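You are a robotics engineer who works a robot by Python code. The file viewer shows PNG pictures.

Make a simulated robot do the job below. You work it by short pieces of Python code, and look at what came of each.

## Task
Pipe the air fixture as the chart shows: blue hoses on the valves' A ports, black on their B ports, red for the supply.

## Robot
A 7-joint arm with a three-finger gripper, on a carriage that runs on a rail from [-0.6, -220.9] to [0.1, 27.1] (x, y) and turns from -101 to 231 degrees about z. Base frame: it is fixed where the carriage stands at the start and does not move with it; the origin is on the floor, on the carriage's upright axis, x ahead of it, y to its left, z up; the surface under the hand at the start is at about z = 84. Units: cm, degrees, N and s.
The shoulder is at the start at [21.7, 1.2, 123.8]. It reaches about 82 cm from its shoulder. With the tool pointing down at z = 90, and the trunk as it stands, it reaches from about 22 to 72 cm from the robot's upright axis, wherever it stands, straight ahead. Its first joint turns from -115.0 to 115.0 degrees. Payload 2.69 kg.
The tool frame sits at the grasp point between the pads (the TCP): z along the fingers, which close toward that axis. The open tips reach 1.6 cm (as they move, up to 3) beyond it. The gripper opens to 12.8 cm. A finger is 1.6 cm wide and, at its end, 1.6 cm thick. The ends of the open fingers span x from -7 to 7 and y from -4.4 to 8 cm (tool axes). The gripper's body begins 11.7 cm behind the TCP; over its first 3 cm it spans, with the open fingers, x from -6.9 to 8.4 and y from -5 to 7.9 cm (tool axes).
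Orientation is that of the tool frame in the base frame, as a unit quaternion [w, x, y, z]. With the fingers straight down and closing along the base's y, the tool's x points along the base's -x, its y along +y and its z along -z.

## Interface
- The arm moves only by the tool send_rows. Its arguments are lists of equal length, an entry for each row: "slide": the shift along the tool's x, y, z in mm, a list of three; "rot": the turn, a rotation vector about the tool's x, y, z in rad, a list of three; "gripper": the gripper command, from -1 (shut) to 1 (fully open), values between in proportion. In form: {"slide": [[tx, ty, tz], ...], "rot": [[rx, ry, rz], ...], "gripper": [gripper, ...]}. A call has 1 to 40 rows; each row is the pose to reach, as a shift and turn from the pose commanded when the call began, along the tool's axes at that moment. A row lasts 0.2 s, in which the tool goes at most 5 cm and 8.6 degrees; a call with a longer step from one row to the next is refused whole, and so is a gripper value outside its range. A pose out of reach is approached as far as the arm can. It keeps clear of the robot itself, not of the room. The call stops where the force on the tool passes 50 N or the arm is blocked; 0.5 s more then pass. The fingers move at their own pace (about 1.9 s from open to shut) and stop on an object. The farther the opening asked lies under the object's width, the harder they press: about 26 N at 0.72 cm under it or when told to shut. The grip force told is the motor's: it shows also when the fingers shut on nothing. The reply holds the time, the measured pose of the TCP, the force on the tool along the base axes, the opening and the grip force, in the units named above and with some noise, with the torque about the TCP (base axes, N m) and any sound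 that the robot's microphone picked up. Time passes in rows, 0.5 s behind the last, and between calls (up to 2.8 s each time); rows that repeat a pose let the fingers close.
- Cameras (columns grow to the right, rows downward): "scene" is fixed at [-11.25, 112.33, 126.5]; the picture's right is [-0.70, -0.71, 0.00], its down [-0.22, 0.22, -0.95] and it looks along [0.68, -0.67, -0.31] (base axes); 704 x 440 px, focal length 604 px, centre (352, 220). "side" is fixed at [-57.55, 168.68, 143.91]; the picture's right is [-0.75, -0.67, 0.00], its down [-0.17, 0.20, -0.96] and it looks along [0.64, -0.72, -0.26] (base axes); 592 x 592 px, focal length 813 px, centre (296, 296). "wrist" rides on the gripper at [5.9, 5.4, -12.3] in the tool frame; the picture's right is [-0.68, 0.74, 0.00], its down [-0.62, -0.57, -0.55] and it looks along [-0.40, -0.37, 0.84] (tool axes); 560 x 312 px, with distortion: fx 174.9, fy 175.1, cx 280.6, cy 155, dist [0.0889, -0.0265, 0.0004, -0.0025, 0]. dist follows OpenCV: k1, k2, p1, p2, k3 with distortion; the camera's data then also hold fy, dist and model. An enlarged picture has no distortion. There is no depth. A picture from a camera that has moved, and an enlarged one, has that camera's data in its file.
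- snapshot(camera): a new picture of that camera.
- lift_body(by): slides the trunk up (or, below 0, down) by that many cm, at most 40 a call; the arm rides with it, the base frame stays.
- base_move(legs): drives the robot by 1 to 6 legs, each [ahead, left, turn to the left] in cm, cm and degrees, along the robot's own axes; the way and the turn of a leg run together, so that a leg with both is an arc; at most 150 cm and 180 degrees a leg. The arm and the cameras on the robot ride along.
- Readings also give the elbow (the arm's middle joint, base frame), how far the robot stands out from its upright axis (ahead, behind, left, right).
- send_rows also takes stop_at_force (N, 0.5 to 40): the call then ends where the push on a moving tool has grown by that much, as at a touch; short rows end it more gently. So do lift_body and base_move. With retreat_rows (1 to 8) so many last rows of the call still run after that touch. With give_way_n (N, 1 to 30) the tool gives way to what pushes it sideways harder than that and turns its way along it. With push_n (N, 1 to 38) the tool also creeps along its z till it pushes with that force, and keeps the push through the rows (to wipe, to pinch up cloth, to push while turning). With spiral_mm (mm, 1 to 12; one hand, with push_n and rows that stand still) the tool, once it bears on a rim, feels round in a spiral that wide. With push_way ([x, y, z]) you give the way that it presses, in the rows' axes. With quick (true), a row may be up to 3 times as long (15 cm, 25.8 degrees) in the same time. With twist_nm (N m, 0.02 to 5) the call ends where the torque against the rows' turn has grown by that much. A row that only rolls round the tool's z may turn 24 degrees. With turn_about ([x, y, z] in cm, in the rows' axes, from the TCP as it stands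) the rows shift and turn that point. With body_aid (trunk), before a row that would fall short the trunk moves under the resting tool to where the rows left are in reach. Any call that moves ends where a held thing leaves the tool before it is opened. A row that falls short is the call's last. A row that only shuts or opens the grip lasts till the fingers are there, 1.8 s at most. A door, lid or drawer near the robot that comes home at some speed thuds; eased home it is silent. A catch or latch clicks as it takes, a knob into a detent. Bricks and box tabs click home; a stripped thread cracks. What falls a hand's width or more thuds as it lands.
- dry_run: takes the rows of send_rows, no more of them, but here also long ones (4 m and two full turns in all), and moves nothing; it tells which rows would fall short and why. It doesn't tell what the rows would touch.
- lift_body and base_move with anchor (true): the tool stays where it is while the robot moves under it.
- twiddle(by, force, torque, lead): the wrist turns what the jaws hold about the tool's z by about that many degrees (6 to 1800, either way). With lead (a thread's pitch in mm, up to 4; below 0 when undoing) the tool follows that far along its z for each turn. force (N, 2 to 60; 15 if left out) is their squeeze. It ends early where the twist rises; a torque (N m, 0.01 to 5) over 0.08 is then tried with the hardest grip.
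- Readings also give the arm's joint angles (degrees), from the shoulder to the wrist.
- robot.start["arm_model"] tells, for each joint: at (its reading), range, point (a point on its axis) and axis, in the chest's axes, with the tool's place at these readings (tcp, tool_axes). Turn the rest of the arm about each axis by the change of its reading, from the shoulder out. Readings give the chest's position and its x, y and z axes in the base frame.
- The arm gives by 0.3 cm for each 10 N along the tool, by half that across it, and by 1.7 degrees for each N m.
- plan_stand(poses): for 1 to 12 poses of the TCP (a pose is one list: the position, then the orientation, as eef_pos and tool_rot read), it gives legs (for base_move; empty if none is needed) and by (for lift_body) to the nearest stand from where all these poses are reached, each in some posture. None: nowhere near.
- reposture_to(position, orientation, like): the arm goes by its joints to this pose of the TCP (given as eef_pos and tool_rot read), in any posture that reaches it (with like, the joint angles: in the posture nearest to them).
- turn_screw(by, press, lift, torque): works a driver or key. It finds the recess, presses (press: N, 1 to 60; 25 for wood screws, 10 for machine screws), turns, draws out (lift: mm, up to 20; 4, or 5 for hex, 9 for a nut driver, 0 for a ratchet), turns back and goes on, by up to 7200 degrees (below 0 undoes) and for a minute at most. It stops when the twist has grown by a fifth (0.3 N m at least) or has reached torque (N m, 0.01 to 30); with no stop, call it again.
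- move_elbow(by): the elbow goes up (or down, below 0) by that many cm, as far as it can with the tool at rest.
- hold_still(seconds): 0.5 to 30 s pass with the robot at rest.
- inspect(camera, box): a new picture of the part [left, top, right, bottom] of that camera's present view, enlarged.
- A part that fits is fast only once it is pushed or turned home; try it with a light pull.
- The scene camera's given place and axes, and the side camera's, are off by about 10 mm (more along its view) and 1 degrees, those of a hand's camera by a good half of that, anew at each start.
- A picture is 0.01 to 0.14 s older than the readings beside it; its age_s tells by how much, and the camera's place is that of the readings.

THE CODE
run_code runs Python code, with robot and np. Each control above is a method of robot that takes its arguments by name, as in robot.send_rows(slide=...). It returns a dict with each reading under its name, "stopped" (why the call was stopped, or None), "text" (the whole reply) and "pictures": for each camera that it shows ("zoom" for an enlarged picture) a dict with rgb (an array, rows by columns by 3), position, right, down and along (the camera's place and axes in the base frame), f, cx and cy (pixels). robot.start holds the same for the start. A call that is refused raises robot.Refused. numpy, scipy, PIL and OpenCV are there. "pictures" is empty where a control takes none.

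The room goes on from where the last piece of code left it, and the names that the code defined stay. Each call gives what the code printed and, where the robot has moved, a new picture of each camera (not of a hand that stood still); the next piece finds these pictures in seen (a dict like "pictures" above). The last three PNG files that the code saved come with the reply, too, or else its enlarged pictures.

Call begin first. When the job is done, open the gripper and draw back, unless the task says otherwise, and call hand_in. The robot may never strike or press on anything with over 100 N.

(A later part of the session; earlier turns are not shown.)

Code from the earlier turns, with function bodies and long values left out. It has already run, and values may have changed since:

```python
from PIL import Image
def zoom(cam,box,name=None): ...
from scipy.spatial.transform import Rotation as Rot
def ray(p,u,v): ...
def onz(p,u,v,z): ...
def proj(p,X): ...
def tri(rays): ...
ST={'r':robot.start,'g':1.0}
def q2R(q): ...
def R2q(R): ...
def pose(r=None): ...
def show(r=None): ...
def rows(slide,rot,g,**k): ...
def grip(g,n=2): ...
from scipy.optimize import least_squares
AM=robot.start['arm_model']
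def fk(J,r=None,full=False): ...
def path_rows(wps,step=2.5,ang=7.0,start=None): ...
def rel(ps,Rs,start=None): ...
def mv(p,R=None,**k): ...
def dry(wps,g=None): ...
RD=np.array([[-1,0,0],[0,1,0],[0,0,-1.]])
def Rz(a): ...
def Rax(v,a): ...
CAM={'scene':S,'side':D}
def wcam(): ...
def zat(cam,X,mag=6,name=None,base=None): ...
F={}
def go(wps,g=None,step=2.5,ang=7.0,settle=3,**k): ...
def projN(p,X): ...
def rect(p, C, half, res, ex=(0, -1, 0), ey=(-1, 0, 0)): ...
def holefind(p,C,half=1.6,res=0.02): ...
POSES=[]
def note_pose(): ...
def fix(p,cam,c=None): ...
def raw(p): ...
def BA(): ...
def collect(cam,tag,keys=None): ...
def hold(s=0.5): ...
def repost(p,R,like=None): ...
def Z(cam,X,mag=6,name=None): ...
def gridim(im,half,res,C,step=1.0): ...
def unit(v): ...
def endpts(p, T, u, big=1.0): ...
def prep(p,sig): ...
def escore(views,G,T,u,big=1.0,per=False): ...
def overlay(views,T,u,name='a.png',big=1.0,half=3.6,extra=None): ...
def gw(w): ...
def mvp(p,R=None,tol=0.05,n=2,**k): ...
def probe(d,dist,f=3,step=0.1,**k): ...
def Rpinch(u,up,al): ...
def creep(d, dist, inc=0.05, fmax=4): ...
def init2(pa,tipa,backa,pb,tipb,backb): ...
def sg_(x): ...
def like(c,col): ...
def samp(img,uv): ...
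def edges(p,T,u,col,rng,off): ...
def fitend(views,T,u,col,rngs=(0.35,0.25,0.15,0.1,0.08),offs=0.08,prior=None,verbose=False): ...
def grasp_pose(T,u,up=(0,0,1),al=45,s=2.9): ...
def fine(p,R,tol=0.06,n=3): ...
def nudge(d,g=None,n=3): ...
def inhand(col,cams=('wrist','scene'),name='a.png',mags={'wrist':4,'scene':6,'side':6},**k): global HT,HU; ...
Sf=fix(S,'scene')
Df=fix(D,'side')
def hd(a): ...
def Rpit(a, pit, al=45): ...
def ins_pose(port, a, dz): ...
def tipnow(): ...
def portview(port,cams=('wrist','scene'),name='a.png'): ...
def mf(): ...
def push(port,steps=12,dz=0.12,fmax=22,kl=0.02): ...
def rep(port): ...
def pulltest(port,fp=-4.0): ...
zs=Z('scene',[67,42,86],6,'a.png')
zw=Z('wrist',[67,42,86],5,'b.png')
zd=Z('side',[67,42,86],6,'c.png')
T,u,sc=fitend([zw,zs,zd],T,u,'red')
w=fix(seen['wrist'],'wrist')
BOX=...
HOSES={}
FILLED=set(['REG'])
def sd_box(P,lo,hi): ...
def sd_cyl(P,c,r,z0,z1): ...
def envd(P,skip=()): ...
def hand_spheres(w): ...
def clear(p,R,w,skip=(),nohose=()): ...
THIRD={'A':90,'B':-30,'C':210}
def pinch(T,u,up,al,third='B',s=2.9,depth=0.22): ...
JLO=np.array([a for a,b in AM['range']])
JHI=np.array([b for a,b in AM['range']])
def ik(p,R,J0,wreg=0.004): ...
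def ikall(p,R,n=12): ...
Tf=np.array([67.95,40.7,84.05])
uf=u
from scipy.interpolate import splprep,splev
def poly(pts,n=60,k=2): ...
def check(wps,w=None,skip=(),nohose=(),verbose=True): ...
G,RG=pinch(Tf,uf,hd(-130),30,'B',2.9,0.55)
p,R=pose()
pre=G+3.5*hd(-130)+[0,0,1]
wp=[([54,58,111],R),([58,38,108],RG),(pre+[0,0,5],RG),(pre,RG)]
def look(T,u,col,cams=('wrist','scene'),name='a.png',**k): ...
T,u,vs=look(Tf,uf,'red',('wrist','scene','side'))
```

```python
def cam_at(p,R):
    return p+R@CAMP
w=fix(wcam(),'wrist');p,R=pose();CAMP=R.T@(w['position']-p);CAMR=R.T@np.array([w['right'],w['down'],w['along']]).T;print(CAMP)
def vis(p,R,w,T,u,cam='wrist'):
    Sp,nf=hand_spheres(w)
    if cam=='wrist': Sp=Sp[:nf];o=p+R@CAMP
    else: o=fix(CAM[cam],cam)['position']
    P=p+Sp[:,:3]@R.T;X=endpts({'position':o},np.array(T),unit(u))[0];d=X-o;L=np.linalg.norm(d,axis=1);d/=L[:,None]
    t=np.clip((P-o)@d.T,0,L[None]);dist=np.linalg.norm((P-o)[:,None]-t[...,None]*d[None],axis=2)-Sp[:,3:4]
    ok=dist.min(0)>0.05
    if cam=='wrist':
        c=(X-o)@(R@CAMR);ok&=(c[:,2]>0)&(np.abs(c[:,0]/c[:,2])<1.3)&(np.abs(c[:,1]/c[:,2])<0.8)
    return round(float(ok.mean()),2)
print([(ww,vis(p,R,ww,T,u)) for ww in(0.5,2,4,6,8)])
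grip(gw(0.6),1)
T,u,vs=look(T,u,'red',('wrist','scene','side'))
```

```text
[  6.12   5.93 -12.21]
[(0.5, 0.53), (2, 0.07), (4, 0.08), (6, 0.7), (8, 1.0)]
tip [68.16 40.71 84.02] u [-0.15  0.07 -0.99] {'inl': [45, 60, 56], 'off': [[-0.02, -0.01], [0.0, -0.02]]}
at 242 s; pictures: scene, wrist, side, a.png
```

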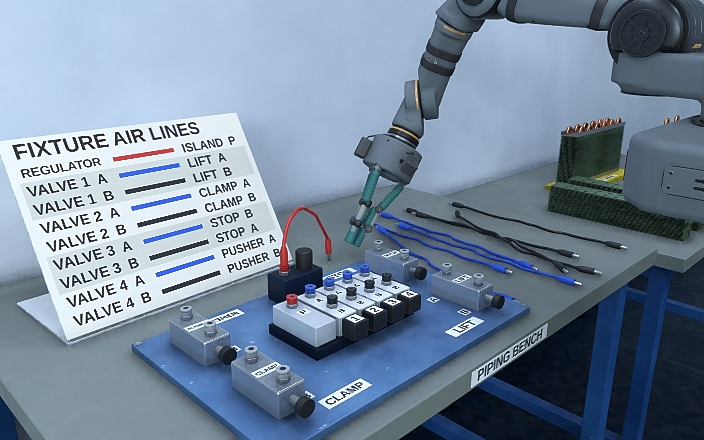

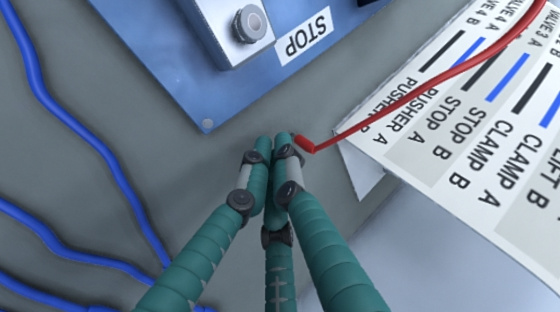

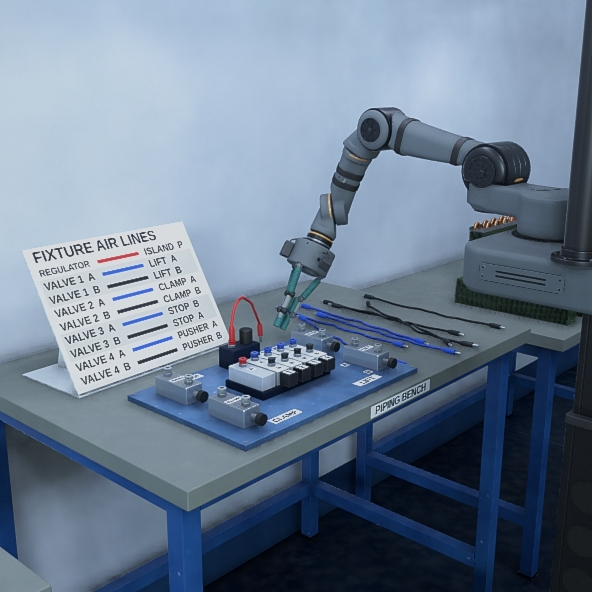

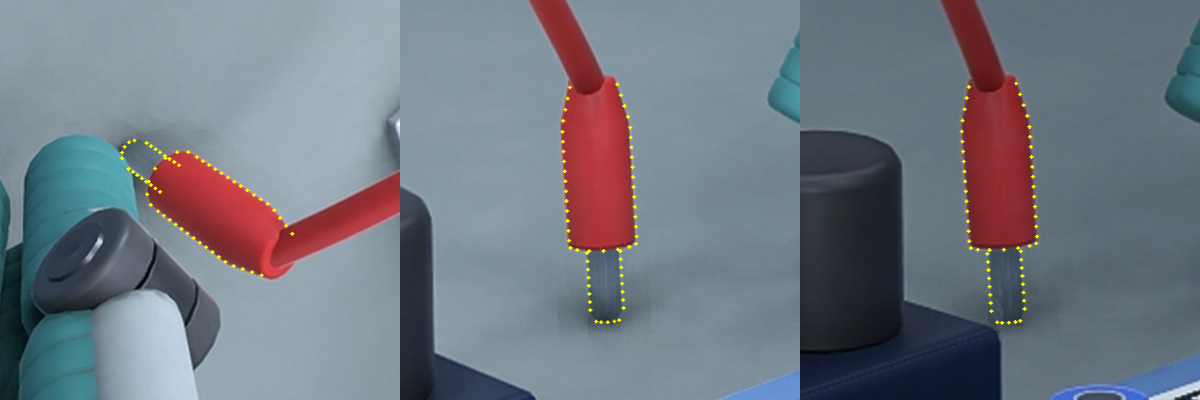

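```python
G,RG=pinch(T,u,hd(-130),30,'B',2.9,0.55)
grip(gw(3.6),1)
wp=[(G+2.5*hd(-130)+[0,0,0.1],RG),(G,RG)]
check(wp,3.6)
r=go(wp,step=0.4,stop_at_force=4);fine(G,RG,n=1);show();print(pose()[0]-G)
T2,u2,vs=look(T,u,'red',('wrist','scene'))
p,R=pose();Q=R@Rz(-120);print('pinch frame',Q.T@(T2-2.9*u2-p),Q.T@u2)
```

```text
path clear [(0.58, 'table'), (8.3, 'fSTOPA'), (-0.1, 'red', 'finger')] | every row is in reach
t 248.1 p [67.67 38.88 88.57] z [ 0.19  0.45 -0.87] y [-0.35  0.86  0.37] F [-0.3, 0.6, -1.1] T [0.01, 0.0, -0.01] w 3.6 ff 0.1 J [12.7, -17.2, 69.2, 85.6, 60.2, 31.9, -84.0] stop None {}
[-0.01 -0.07 -0.05]
tip [68.23 40.65 83.97] u [-0.18  0.07 -0.98] {'inl': [39, 36], 'off': [[0.0, -0.02]]}
pinch frame [ 0.11 -0.86  2.44] [-0.02  0.51  0.86]
at 248 s; pictures: scene, wrist, side, a.png
```

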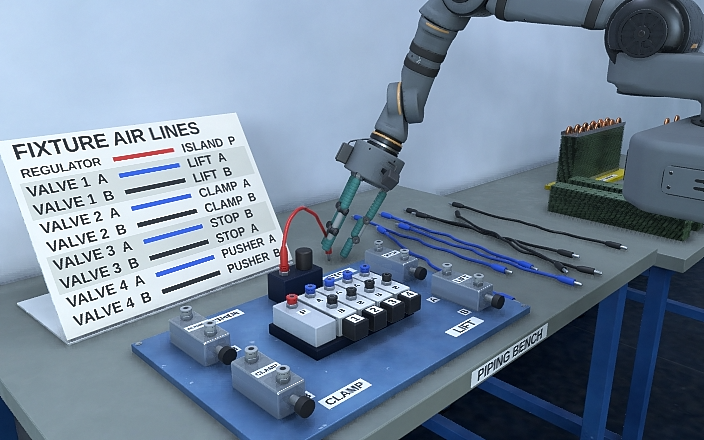

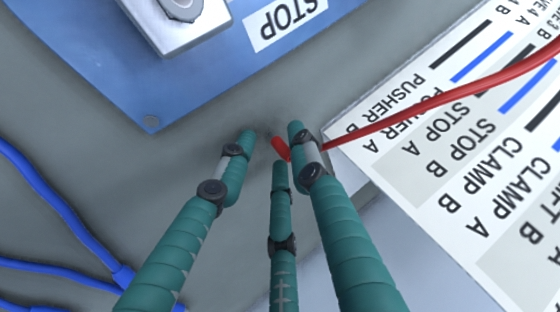

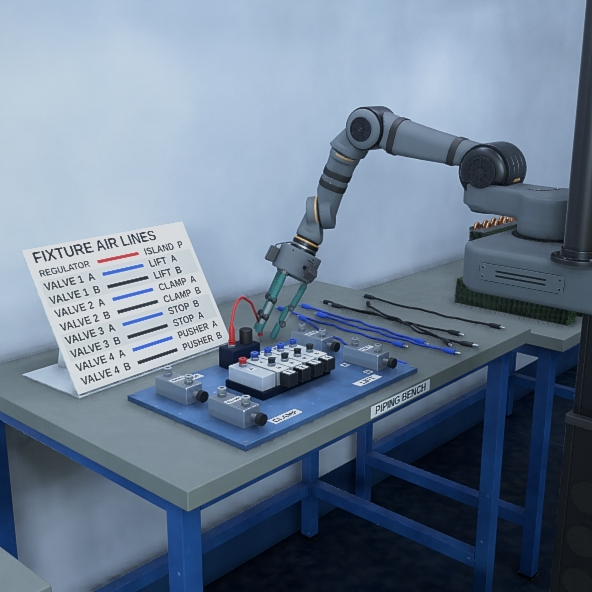

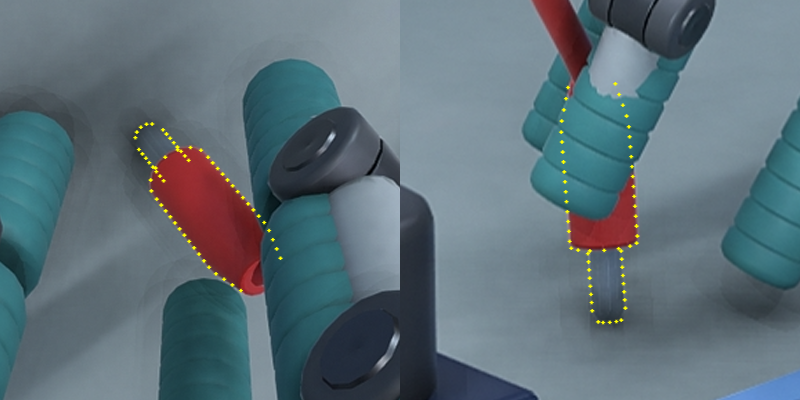

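```python
def close():
    return rows([[0,0,0]]*4,[[0,0,0]]*4,[gw(2.2),gw(1.7),-1,-1])
close();show()
p,R=pose();HT=R.T@(T2-p);HU=R.T@u2
r=mv(p+[0,0,5],R,step=0.6);hold();show()
ht,hu,vs=inhand('red',('wrist','scene','side'))
Q=Rz(-120);print(Q.T@(ht-2.9*hu),Q.T@hu)
```

```text
t 249.4 p [67.68 38.88 88.57] z [ 0.19  0.45 -0.87] y [-0.35  0.86  0.37] F [0.8, -0.4, 1.0] T [-0.02, 0.02, -0.02] w 1.6 ff 25.8 J [12.8, -17.2, 69.2, 85.6, 60.2, 31.9, -84.0] stop None {}
t 252.4 p [67.65 38.92 93.69] z [ 0.19  0.45 -0.87] y [-0.35  0.86  0.37] F [-0.2, -0.1, 0.6] T [0.01, -0.02, 0.01] w 1.65 ff 25.9 J [12.1, -16.3, 60.7, 90.3, 53.1, 33.9, -77.3] stop None {}
tip [68.05 40.62 88.96] u [-0.14  0.08 -0.99] {'inl': [23, 34, 36], 'off': [[-0.11, -0.06], [-0.08, -0.08]]} | in tool [ 0.74 -0.41  4.98] [ 0.42 -0.24  0.88] angle 28.9
[-0.02 -0.56  2.44] [0.   0.48 0.88]
at 252 s; pictures: scene, wrist, side, a.png
```

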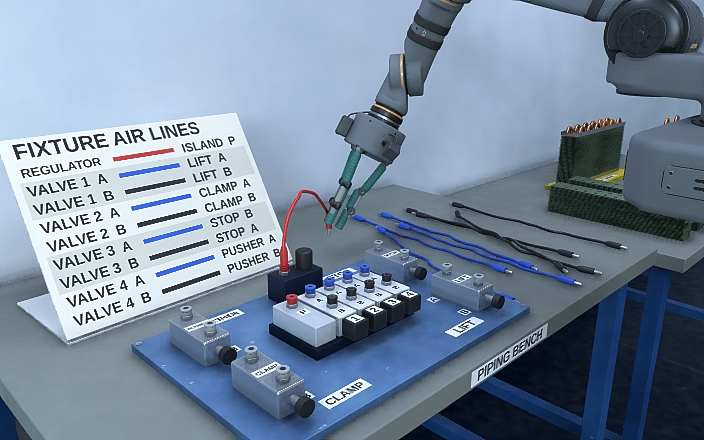

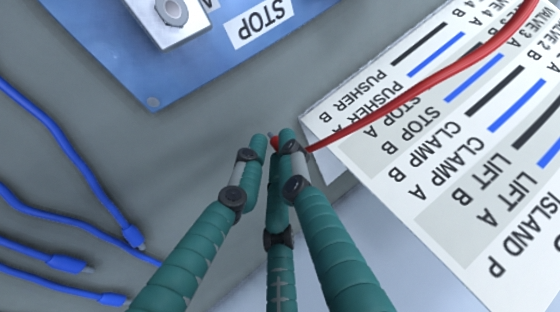

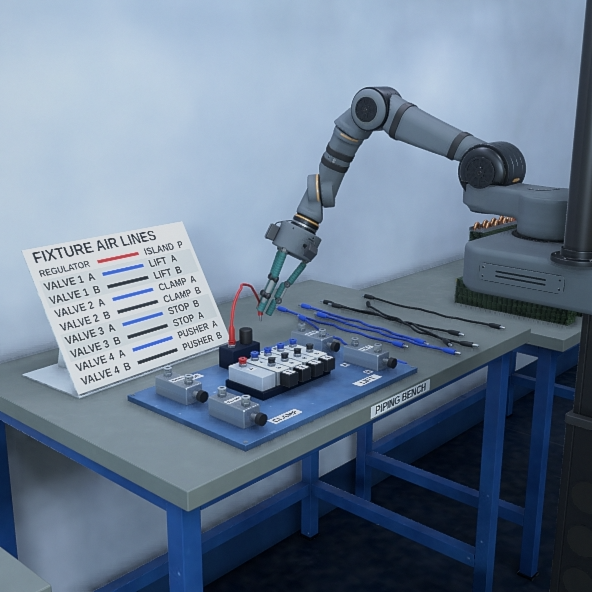

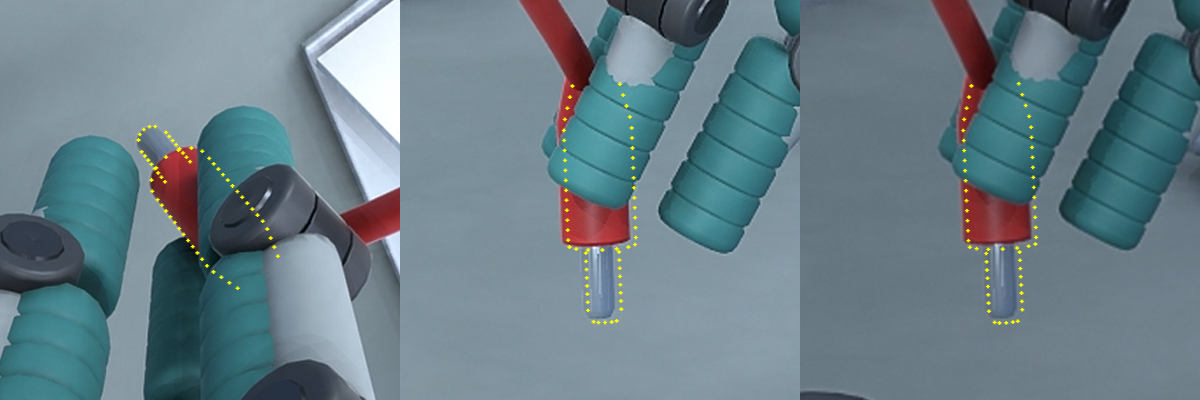

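```python
HT,HU=ht,hu;HN=np.array([np.cos(np.radians(-30)),np.sin(np.radians(-30)),0])
def held_pose(tip,a,pit=90,u=None):
    # pose with the held stem's tip at tip; stem pitched pit below heading a (or along u), third finger toward a
    h=hd(a);c,s=np.cos(np.radians(pit)),np.sin(np.radians(pit))
    uw=c*h+[0,0,-s] if u is None else unit(u);nw=s*h+[0,0,c] if u is None else unit(h-(h@uw)*uw)
    nt=unit(HN-(HN@HU)*HU)
    R=np.array([uw,nw,np.cross(uw,nw)]).T@np.array([HU,nt,np.cross(HU,nt)])
    return np.array(tip,float)-R@HT,R
wp=[held_pose([65,42,95],-130),held_pose([55,45,96.5],-150),held_pose([47,54,96],-175),held_pose([46.5,61,95],-195),held_pose(F['P']+[0,0,1.5],-205)]
check(wp,nohose=('red',))
r=go(wp,step=0.8,ang=4,stop_at_force=6);fine(*wp[-1],n=1);show()
ht,hu,vs=inhand('red',('wrist','scene','side'))
Q=Rz(-120);print(Q.T@(ht-2.9*hu),Q.T@hu)
```

```text
path clear [(2.94, 'fP'), (13.9, 'fSTOPA'), (99, None, None)] | every row is in reach
t 273.5 p [46.98 66.15 97.59] z [ 0.44 -0.2  -0.88] y [0.76 0.6  0.24] F [-1.0, 0.9, -0.7] T [0.03, -0.01, 0.02] w 1.62 ff 25.1 J [-0.7, -73.1, 63.7, 68.6, 164.2, -67.7, -11.0] stop None {}
tip [48.16 65.77 93.15] u [-0.06  0.17 -0.98] {'inl': [24, 18, 25], 'off': [[0.01, -0.04], [0.04, -0.01]]} | in tool [ 1.   -0.41  4.48] [ 0.57 -0.18  0.8 ] angle 36.6
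[ 0.22 -0.62  2.15] [-0.13  0.58  0.8 ]
at 274 s; pictures: scene, wrist, side, a.png
```

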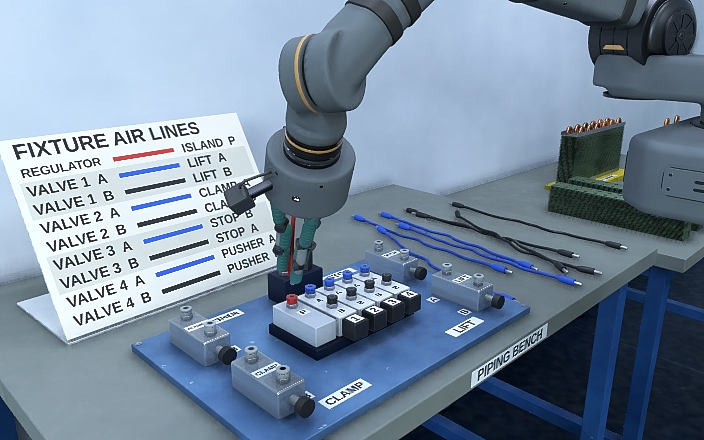

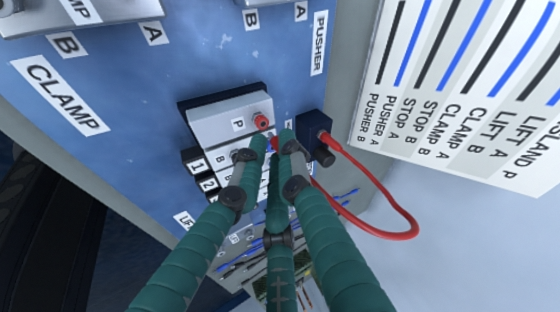

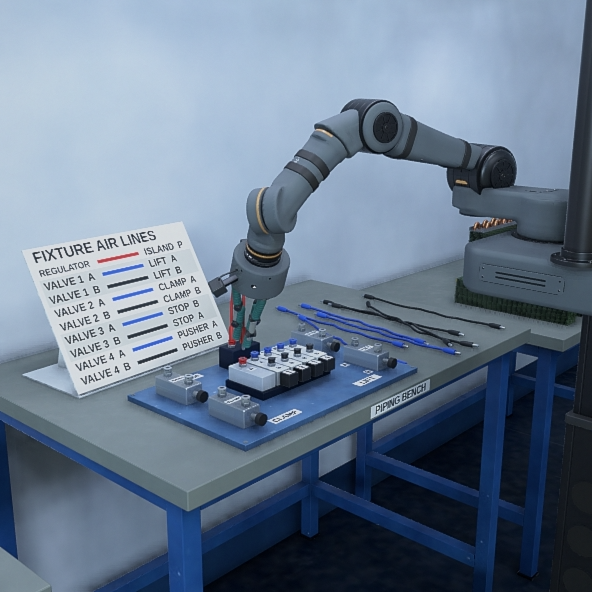

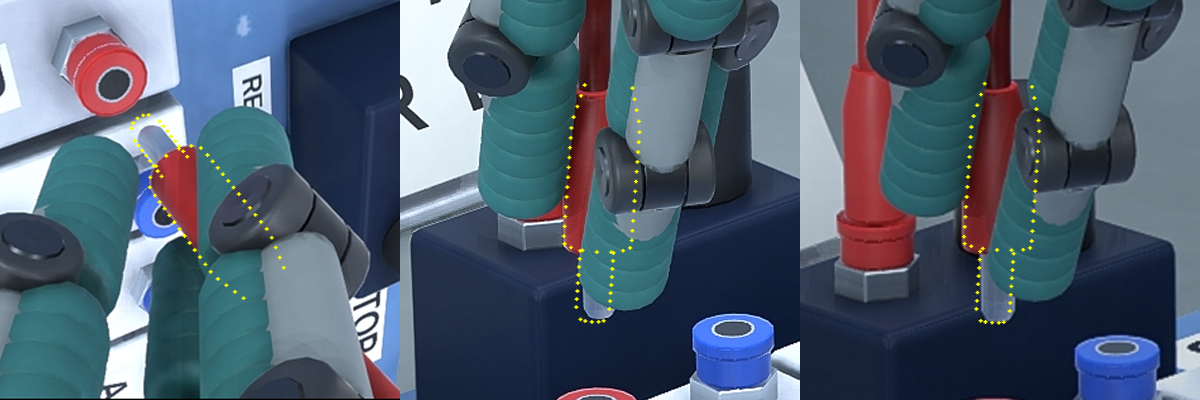

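```python
def center(port,dz,off=(0,0),n=3,tol=0.07):
    for i in range(n):
        e=F[port]+[off[0],off[1],dz]-tipnow()[0]
        if np.linalg.norm(e[:2])<tol and abs(e[2])<0.2: break
        nudge(e*[0.8,0.8,1] if i else e,n=5)
    print('centered',tipnow()[0]-F[port])
p1,R1=held_pose(F['P']+[0,0,0.6],-205)
r=mv(p1,R1,step=0.3);hold();center('P',0.6)
o,vs=portview('P',('wrist','scene','side'))
```

```text
centered [0.12 0.28 0.52]
wrist hole off [-0.05 -0.06  0.  ] score 82.3 70.9
scene hole off [-0.02  0.01  0.  ] score 79.8 58.2
side hole off [-0.02  0.02  0.  ] score 37.9 29.2
tip-port [0.12 0.28 0.52] u [ 0. -0. -1.]
at 279 s; pictures: scene, wrist, side, a.png
```

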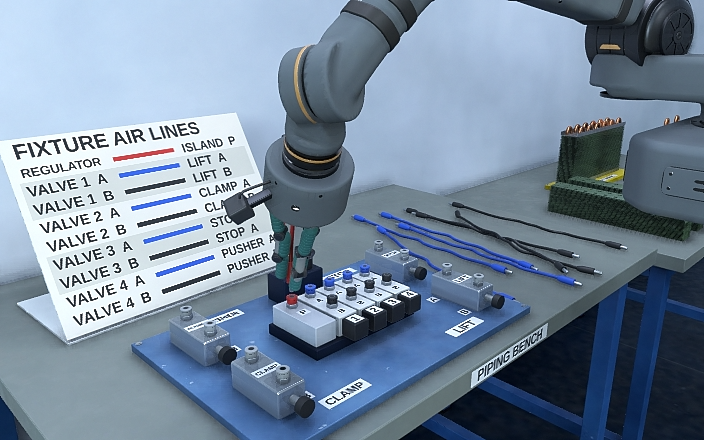

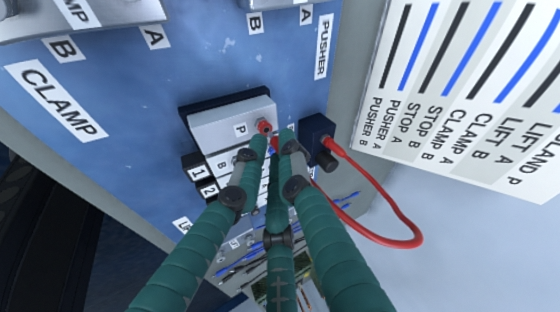

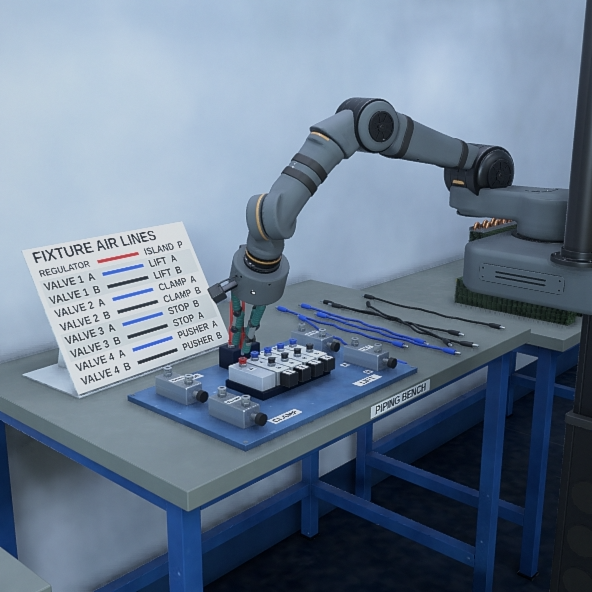

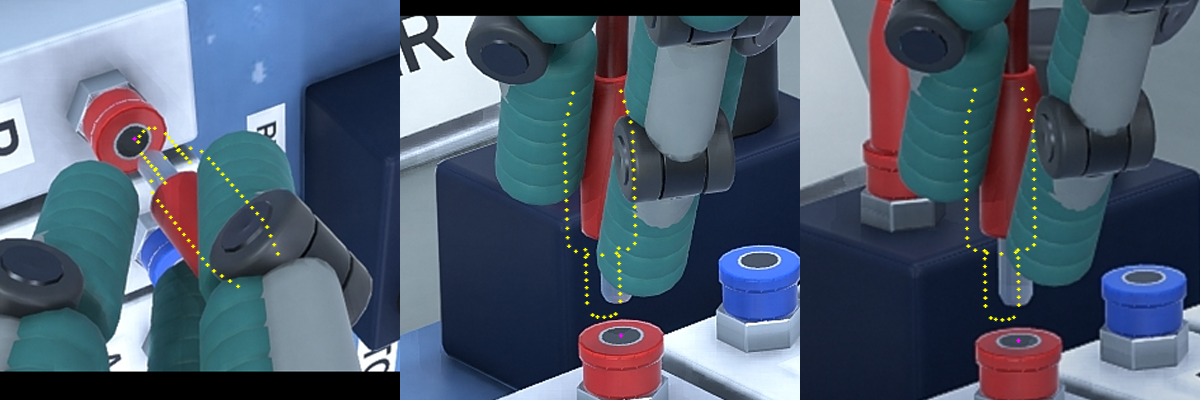

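```python
r=robot.snapshot(camera='wrist');print(r.keys(),r['text'])
for i in range(4):
    hold(0.5);print(ST['r']['time_s'],tipnow()[0]-F['P'],ST['r']['joint angles'],ST['r']['chest position'],ST['r']['chest axes'][2])
nudge([0,0,0],n=3);print(ST['r']['time_s'],tipnow()[0]-F['P'],ST['r']['joint angles'],ST['r']['chest position'])
for i in range(4):
    hold(0.5);print(ST['r']['time_s'],tipnow()[0]-F['P'],ST['r']['joint angles'],ST['r']['chest position'],ST['r']['chest axes'][2])
```

```text
dict_keys(['stopped', 'text', 'taken', 'pictures']) taken
279.3 [0.12 0.28 0.52] [-4.8, -68.6, 63.4, 72.6, 161.2, -63.7, -10.4] [-0.01, 26.45, 125.55] [0.0, 0.0, 1.0]
279.8 [0.12 0.28 0.52] [-4.8, -68.6, 63.4, 72.6, 161.2, -63.7, -10.4] [-0.01, 26.45, 125.55] [0.0, 0.0, 1.0]
280.3 [0.12 0.28 0.52] [-4.8, -68.6, 63.4, 72.6, 161.2, -63.7, -10.4] [-0.01, 26.45, 125.55] [0.0, 0.0, 1.0]
280.9 [0.12 0.28 0.52] [-4.8, -68.6, 63.4, 72.6, 161.2, -63.7, -10.4] [-0.01, 26.45, 125.55] [0.0, 0.0, 1.0]
281.5 [0.12 0.28 0.52] [-4.8, -68.6, 63.4, 72.6, 161.2, -63.7, -10.4] [-0.01, 26.45, 125.55]
282.0 [0.12 0.28 0.52] [-4.8, -68.6, 63.4, 72.6, 161.2, -63.7, -10.4] [-0.01, 26.45, 125.55] [0.0, 0.0, 1.0]
282.5 [0.12 0.28 0.52] [-4.8, -68.6, 63.4, 72.6, 161.2, -63.7, -10.4] [-0.01, 26.45, 125.55] [0.0, 0.0, 1.0]
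283.0 [0.12 0.28 0.52] [-4.8, -68.6, 63.4, 72.6, 161.2, -63.7, -10.4] [-0.01, 26.45, 125.55] [0.0, 0.0, 1.0]
283.6 [0.12 0.28 0.52] [-4.8, -68.6, 63.4, 72.6, 161.2, -63.7, -10.4] [-0.01, 26.45, 125.55] [0.0, 0.0, 1.0]
at 284 s; pictures: scene, wrist, side
```

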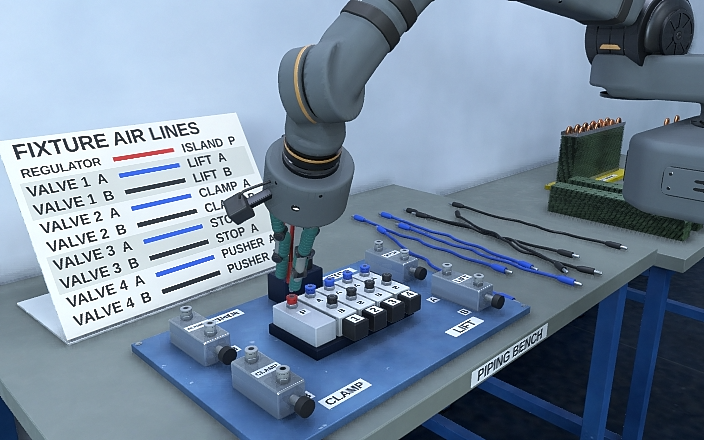

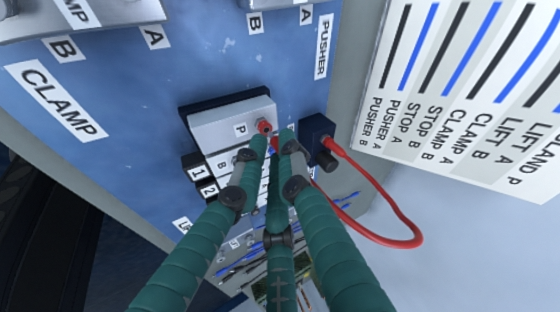

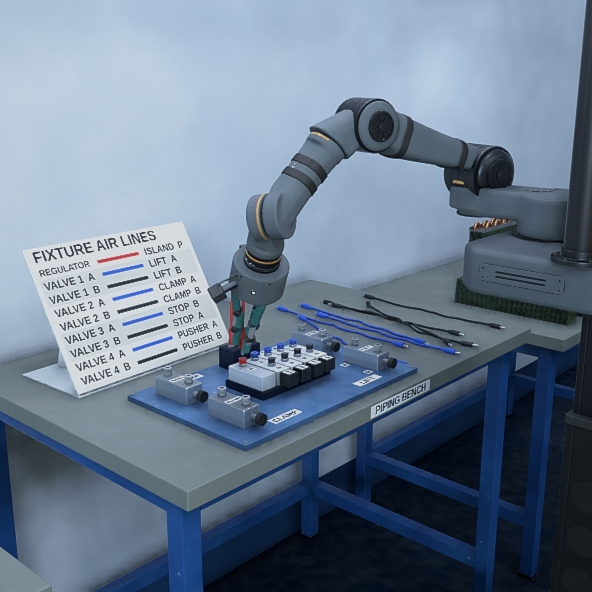

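```python
r=nudge([0,0,0.0]);print(r['pictures'].keys())
def campose(w):
    M=np.array([w['right'],w['down'],w['along']],float).T;U,_,Vt=np.linalg.svd(M);return np.array(w['position'],float),U@Vt
SAMP=[((p,R),campose(w)) for (p,R),w in POSES]
SAMP.append(((np.array(robot.start['eef_pos']),q2R(robot.start['tool_rot'])),campose(robot.start['pictures']['wrist'])))
for i in range(10):
    r=nudge([0,0,0.15 if i<5 else -0.15],n=4)
    w=r['pictures'].get('wrist') or wcam()
    c,M=campose(w);SAMP.append((pose(),(c,M)));print(r['eef_pos'],c,np.round(w['along'],4),fk(r['joint angles'],dict(r,**{'chest position':[0,26.3,125.8]}))[0])
cp=np.array([R.T@(c-p) for (p,R),(c,M) in SAMP]);print(cp.mean(0),cp.std(0))
cr=Rot.from_matrix([R.T@M for (p,R),(c,M) in SAMP]);print(np.degrees((cr.mean().inv()*cr).as_rotvec().std(0)))
```

```text
dict_keys([])
[46.88, 66.36, 96.74] [ 42.76  76.68 106.34] [ 0.28 -0.7  -0.65] [46.94 66.18 96.8 ]
[47.0, 66.34, 96.8] [ 42.76  76.65 106.6 ] [ 0.28 -0.7  -0.65] [46.96 66.18 97.02]
[46.87, 66.28, 97.07] [ 42.77  76.61 106.7 ] [ 0.28 -0.7  -0.65] [46.96 66.16 97.16]
[46.92, 66.35, 97.21] [ 42.72  76.73 106.83] [ 0.28 -0.7  -0.65] [46.98 66.26 97.39]
[46.85, 66.43, 97.44] [ 42.77  76.71 107.01] [ 0.28 -0.7  -0.65] [46.98 66.24 97.53]
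[47.18, 66.34, 97.32] [ 42.85  76.56 106.92] [ 0.28 -0.7  -0.65] [47.04 66.2  97.44]
[47.11, 66.31, 97.15] [ 42.79  76.59 106.79] [ 0.28 -0.7  -0.65] [46.99 66.24 97.28]
[47.18, 66.36, 96.86] [ 42.85  76.57 106.59] [ 0.28 -0.7  -0.65] [47.11 66.2  97.1 ]
[47.02, 66.36, 96.83] [ 42.94  76.56 106.45] [ 0.28 -0.7  -0.65] [47.02 66.21 96.91]
[47.07, 66.31, 96.7] [ 42.87  76.61 106.42] [ 0.28 -0.7  -0.65] [47.01 66.15 96.75]
[  5.92   5.39 -12.35] [0.07 0.1  0.08]
[0.06 0.06 0.04]
at 293 s; pictures: scene, wrist, side
```

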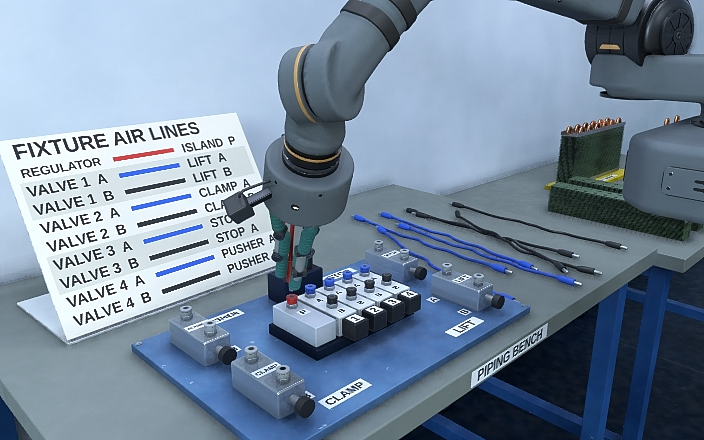

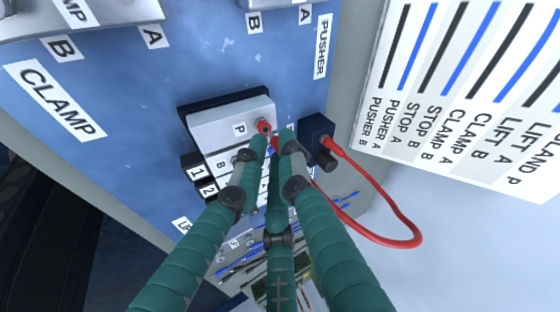

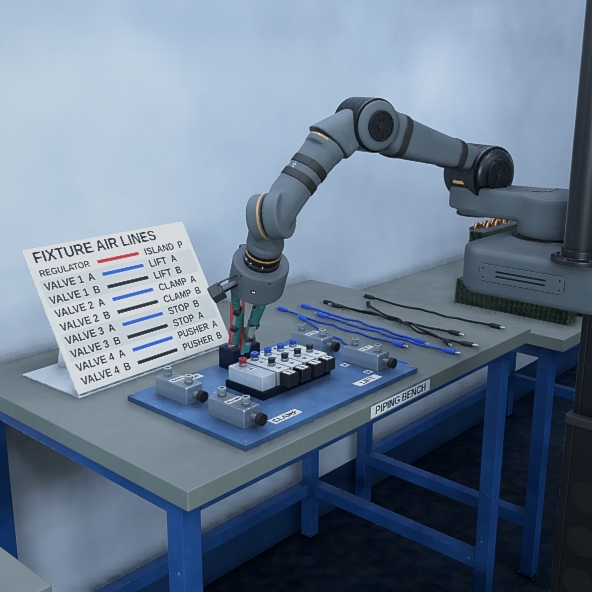

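```python
CP0=cp.mean(0);CR0=cr.mean().as_matrix()
def tool_from_cam(w):
    c,M=campose(w);R=M@CR0.T;return c-R@CP0,R
def pose(r=None):
    if r is None and ST.get('pose_for') is ST['r']: return ST['pose']
    r=r or ST['r'];return np.array(r['eef_pos'],float),q2R(r['tool_rot'])
def wcam():
    w=robot.snapshot(camera='wrist')['pictures']['wrist'];ST['w']=w
    p,R=tool_from_cam(w);pe,Re=pose(ST['r'])
    if np.linalg.norm(p-pe)<0.6: SAMP.append(((pe,Re),campose(w)))
    ST['pose']=(p,R);ST['pose_for']=ST['r'];return w
def sync():
    if ST.get('pose_for') is not ST['r']: wcam()
    return pose()
def Z(cam,X,mag=6,name=None):
    if cam=='wrist': sync();base=ST['w']
    else: base=CAM[cam]
    return fix(zat(cam,X,mag,name,fix(base,cam)),cam)
PH3=-30
def pinch_prior(p,R,wx=0.05,wa=0.02):
    Q=R@Rz(PH3-90)
    def pr(T,u):
        c=Q.T@(T-2.9*u-p);uu=Q.T@u
        return np.array([c[0]/wx,uu[0]/wa,(c[1]+0.78)/0.5,(c[2]-2.55)/0.5])
    return pr
def inhand(col,cams=('wrist','scene'),name='a.png',setit=True,rngs=(0.3,0.2,0.12,0.08),**k):
    global HT,HU,HREF
    p,R=sync();T=p+R@HT;u=R@HU
    vs=[Z(c,T-2.2*u,4 if c=='wrist' else 6) for c in cams]
    T,u,sc=fitend(vs,T,u,col,rngs=rngs,prior=pinch_prior(p,R),**k);im=overlay(vs,T,u,name)
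    ht,hu=R.T@(T-p),R.T@u;Q=Rz(PH3-90)
    print('tip',T,'u',u,sc,'| pinch pt',Q.T@(ht-2.9*hu),'u',Q.T@hu,'angle',round(np.degrees(np.arctan2(np.hypot(hu[0],hu[1]),hu[2])),1),'moved',ht-HT)
    if setit: HT,HU=ht,hu;HREF=vs[0]
    return im
im=inhand('red',('wrist','scene','side'),name=None,rngs=(0.2,0.12,0.08))
o,vs=portview('P',('wrist','scene','side'),name='b.png')
Image.fromarray(im).save('a.png')
```

```text
tip [48.62 65.52 92.16] u [ 0.01 -0.   -1.  ] {'inl': [29, 15, 24], 'off': [[0.01, 0.07], [0.01, 0.07]]} | pinch pt [ 0.07 -0.67  2.35] u [-0.    0.48  0.88] angle 28.5 moved [-0.15 -0.   -0.08]
wrist hole off [ 0.08 -0.07  0.  ] score 89.7 76.5
scene hole off [-0.02  0.01  0.  ] score 79.8 58.8
side hole off [-0.02  0.02  0.  ] score 36.9 25.5
tip-port [ 0.17 -0.01  0.87] u [ 0.01 -0.   -1.  ]
at 293 s; pictures: b.png, a.png
```

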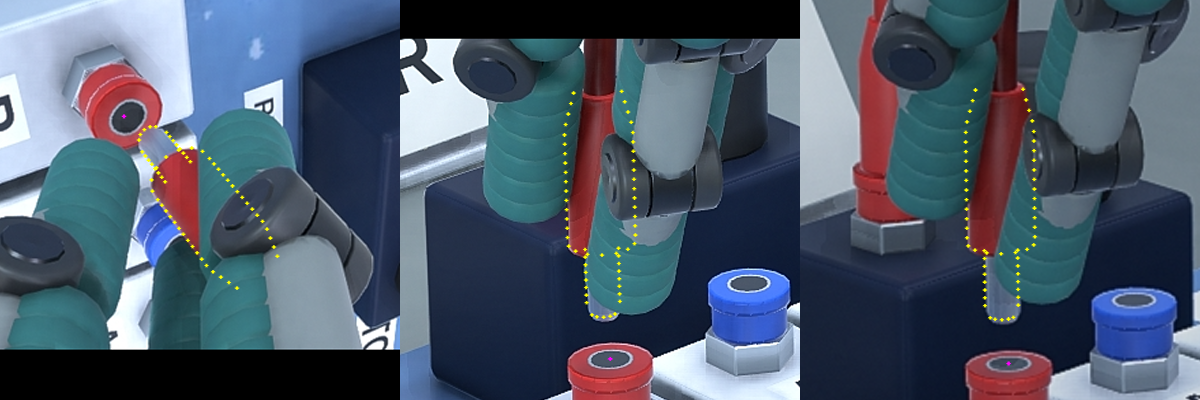

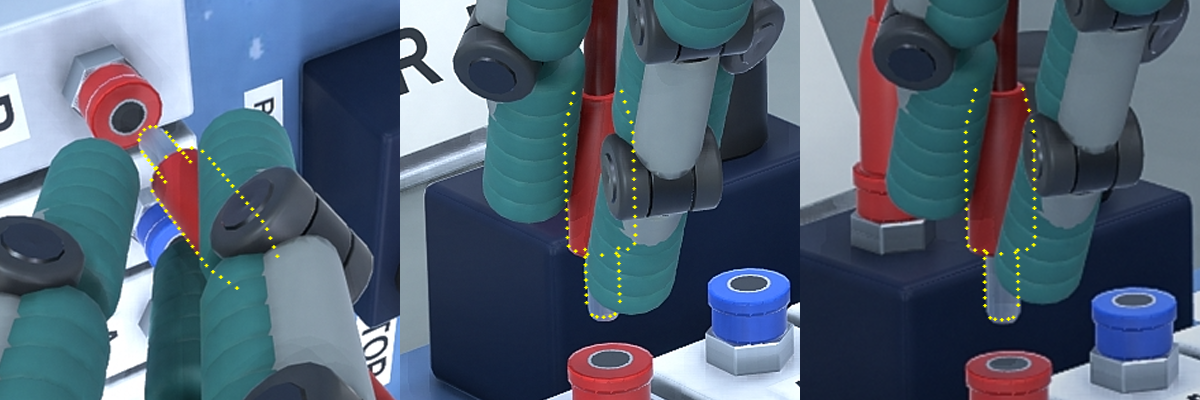

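```python
def heard(): return [l for l in ST['r']['text'].split('\n') if l.startswith('heard')]
def insert(port,fend=18.5,fmax=23):
    z0=(tipnow()[0]-F[port])[2]
    probe([0,0,-1],z0+0.45,4,0.06);hold();sync();rep(port)
    d=-(tipnow()[0]-F[port])[2]
    if d<0.12 and mf()[2]>1.5:
        print('on the rim?');return False
    snap=False
    for i in range(16):
        f=mf();lat=np.clip(f[:2]*0.02,-0.1,0.1)*(np.linalg.norm(f[:2])>1.0)
        nudge([lat[0],lat[1],-0.2 if f[2]<12 else -0.14],n=4);rep(port)
        snap|=any('snap' in h or 'click' in h for h in heard())
        f=mf();d=-(tipnow()[0]-F[port])[2]
        if ST['r']['stopped'] or ST['r']['width']<1.1: break
        if snap and f[2]>fend: break
        if f[2]>fmax or d>1.8 or (f[2]>9 and d<0.25): break
    sync();rep(port);print('SNAP',snap);return snap
nudge([-0.09,-0.06,0]);sync();rep('P')
ok=insert('P')
if ok: pulltest('P')
o,vs=portview('P',('wrist','scene'))
```

```text
tip-port [0.03 0.1  0.66] F [-0.07, 0.46, 0.32] w 1.62 []
tip-port [-0.03  0.04 -0.33] F [0.46, -0.45, 0.42] w 1.62 []
tip-port [-0.02 -0.04 -0.57] F [1.2, -0.36, 2.73] w 1.62 []
tip-port [ 0.16 -0.02 -0.51] F [0.95, -0.27, 3.97] w 1.62 []
tip-port [-0.06 -0.01 -0.78] F [1.07, -0.38, 3.8] w 1.62 []
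tip-port [ 0.12 -0.1  -0.98] F [0.02, -0.05, 5.34] w 1.62 []
tip-port [ 0.05  0.07 -1.02] F [-0.12, 0.03, 7.84] w 1.62 []
tip-port [ 0.   -0.1  -1.09] F [-0.1, -0.3, 11.25] w 1.62 []
tip-port [ 0.05  0.02 -1.13] F [-0.41, 0.02, 13.69] w 1.62 []
tip-port [-0.03 -0.1  -1.41] F [0.19, -0.33, 12.99] w 1.62 ['heard: snap']
tip-port [-0.01  0.11 -1.5 ] F [-0.01, -0.47, 11.97] w 1.62 []
tip-port [ 0.   -0.04 -1.47] F [0.03, -0.57, 15.36] w 1.62 []
tip-port [-0.01 -0.04 -1.47] F [-0.16, -0.98, 16.67] w 1.62 []
tip-port [ 0.03 -0.05 -1.47] F [-0.02, -1.04, 20.73] w 1.62 []
tip-port [ 0.08 -0.05 -1.54] F [-0.02, -1.04, 20.73] w 1.62 []
SNAP True
tip-port [ 0.01 -0.03 -1.47] F [0.29, -0.91, 12.43] w 1.62 []
tip-port [ 0.01 -0.04 -1.48] F [0.45, -0.03, 4.26] w 1.62 []
tip-port [ 0.09 -0.05 -1.43] F [-0.6, 1.29, -2.55] w 1.62 []
tip-port [ 0.09 -0.06 -1.43] F [0.26, 1.92, -5.8] w 1.62 []
wrist hole off [-0.38 -0.39  0.  ] score 6.8 -10.1
scene hole off [-0.19 -0.08  0.  ] score 5.1 -0.6
tip-port [ 0.09 -0.06 -1.43] u [ 0. -0. -1.]
at 313 s; pictures: scene, wrist, side, a.png
```

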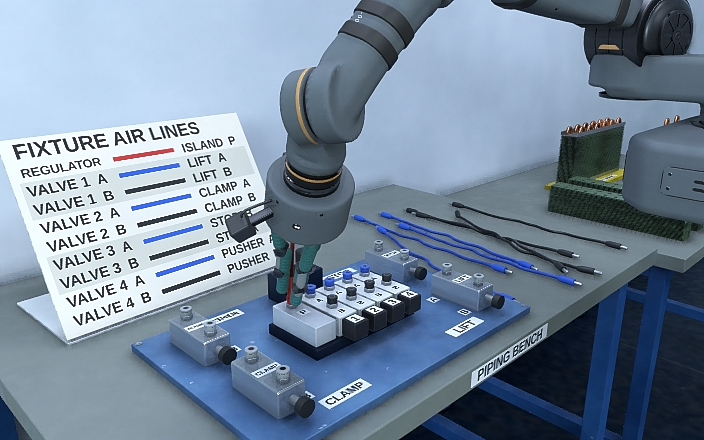

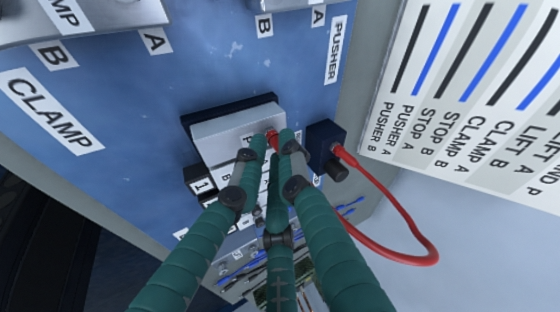

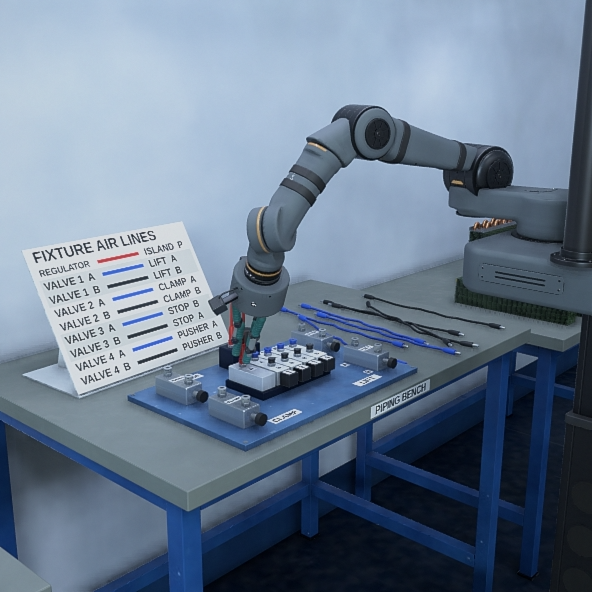

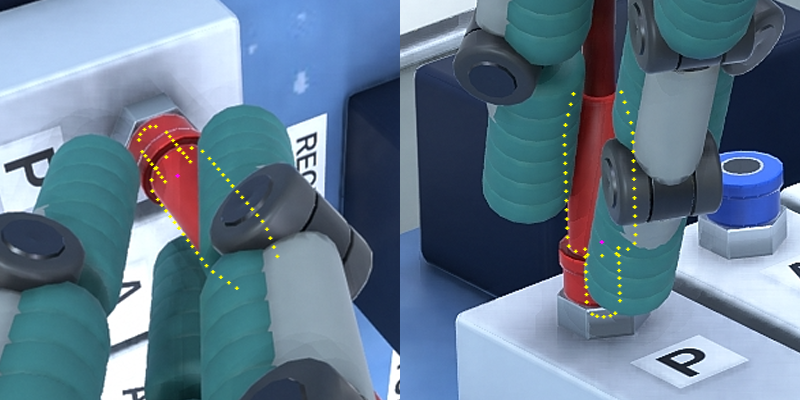

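```python
def release(port,w=2.4,back=3.5,up=8):
    nudge([0,0,-0.17]);grip(gw(w),2);FILLED.add(port)
    p,R=sync();h=-R[:,2].copy();h[2]=0;h=unit(h)
    wp=[(p+h*0.8+[0,0,1.0],R),(p+h*back+[0,0,3.5],R),(p+h*(back+1.5)+[0,0,3.5+up],R)]
    check(wp,w,skip=(port,));go(wp,step=0.7,stop_at_force=6);show()
HOSES.pop('red')
release('P')
z=Z('scene',[55,60,96],2.5,'a.png');z=Z('wrist',[55,60,96],1.5,'b.png')
```

```text
path clear [(1.1, 'fP'), (13.0, 'fCLAMPA'), (99, None, None)] | every row is in reach
t 320.1 p [ 42.29  68.21 105.95] z [ 0.44 -0.2  -0.88] y [0.76 0.61 0.24] F [-0.2, -0.1, -0.7] T [-0.01, -0.01, 0.04] w 2.37 ff 0.1 J [-26.1, -49.8, 43.7, 90.1, 164.1, -67.1, -9.1] stop None {}
at 320 s; pictures: scene, wrist, side, a.png, b.png
```

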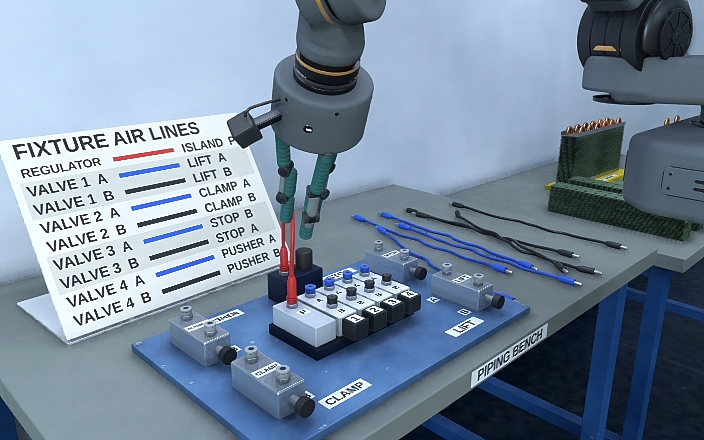

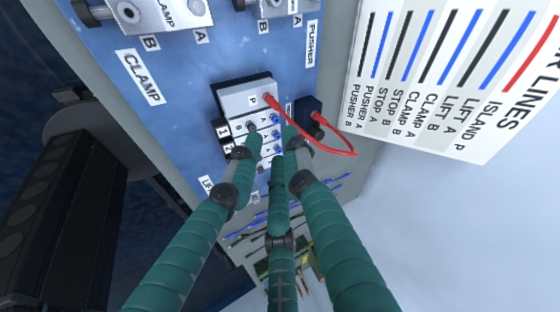

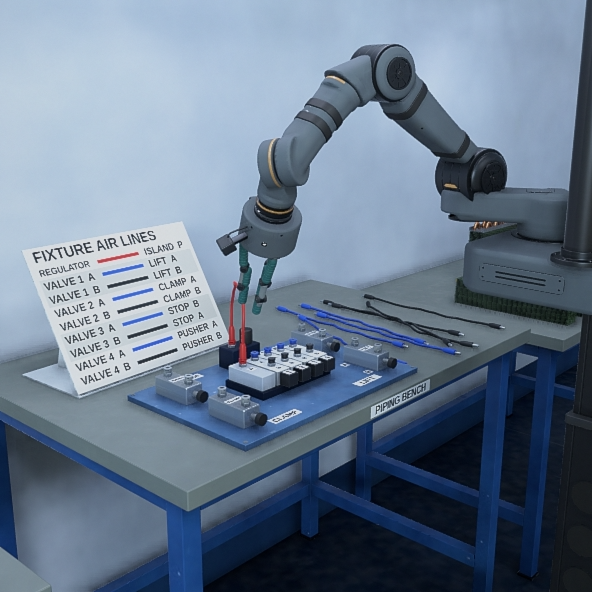

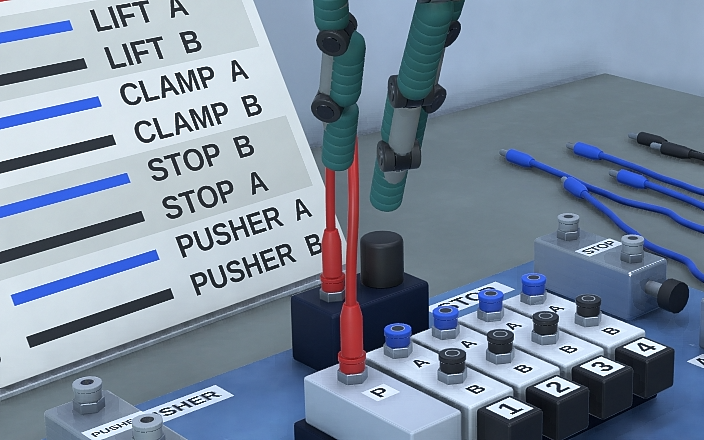

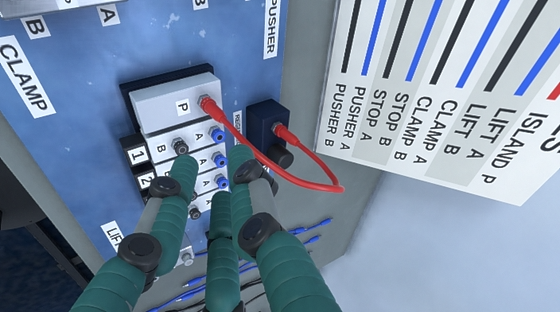

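```python
def arch(a,b,L,n=50):
    # rough upright arch between two ports
    A=F[a]+[0,0,3];B=F[b]+[0,0,3];t=np.linspace(0,1,n)[:,None]
    def bz(k): return (1-t)**3*A+3*(1-t)**2*t*(A+[0,0,k])+3*(1-t)*t**2*(B+[0,0,k])+t**3*B
    ks=np.linspace(1,40,80);ls=[np.linalg.norm(np.diff(bz(k),axis=0),axis=1).sum() for k in ks]
    return bz(np.interp(L,ls,ks))
HOSES['red']=arch('REG','P',27.5);print(HOSES['red'][:,2].max())
p,R=pose()
wp=[(p+[0,0,10],R),([52,28,118],Rz(45)@RD)]
check(wp);r=go(wp,g=1);show()
r=repost([52,20,112],Rz(47.5)@RD,[10,0,20,115,-10,50,-55]);show()
r=mv([54,18,103],Rz(47.5)@RD);show()
w=fix(wcam(),'wrist')
im,X=rect(w,[56,16,84.3],(24,30),0.06);Image.fromarray(im).save('b.png')
```

```text
105.39738313707433
path clear [(11.1, 'sP'), (25.2, 'fCLAMPB'), (6.1, 'red', 'finger')] | would fall short: row 1, 3, 4, 5, 6 (row 1: joint 5 at its end (1 is at the shoulder); short by 1.0 cm and 0.0 degrees; another posture of the arm reaches the last pose; with body_aid the robot looks for a place from which the rows are in reach)
t 321.6 p [ 42.21  68.26 115.08] z [ 0.44 -0.2  -0.88] y [0.76 0.61 0.24] F [0.2, -0.2, -0.5] T [0.02, 0.01, 0.0] w 12.27 ff 0.0 J [-81.4, 25.9, 29.0, 93.1, 164.6, -67.6, -32.7] stop None {}
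t 326.8 p [ 52.06  19.96 111.92] z [ 0.01  0.   -1.  ] y [-0.74  0.68 -0.  ] F [-0.4, 0.7, -0.2] T [-0.01, 0.0, 0.01] w 12.81 ff 0.0 J [14.7, -9.5, 14.9, 115.8, -15.1, 57.4, -67.8] stop None {}
t 328.4 p [ 53.78  17.99 103.04] z [-0. -0. -1.] y [-0.74  0.68  0.  ] F [-0.1, 0.5, 0.0] T [-0.05, 0.02, -0.01] w 12.81 ff 0.0 J [15.6, -8.1, 30.1, 117.1, -10.2, 38.2, -64.1] stop None {}
at 328 s; pictures: scene, wrist, side, b.png
```

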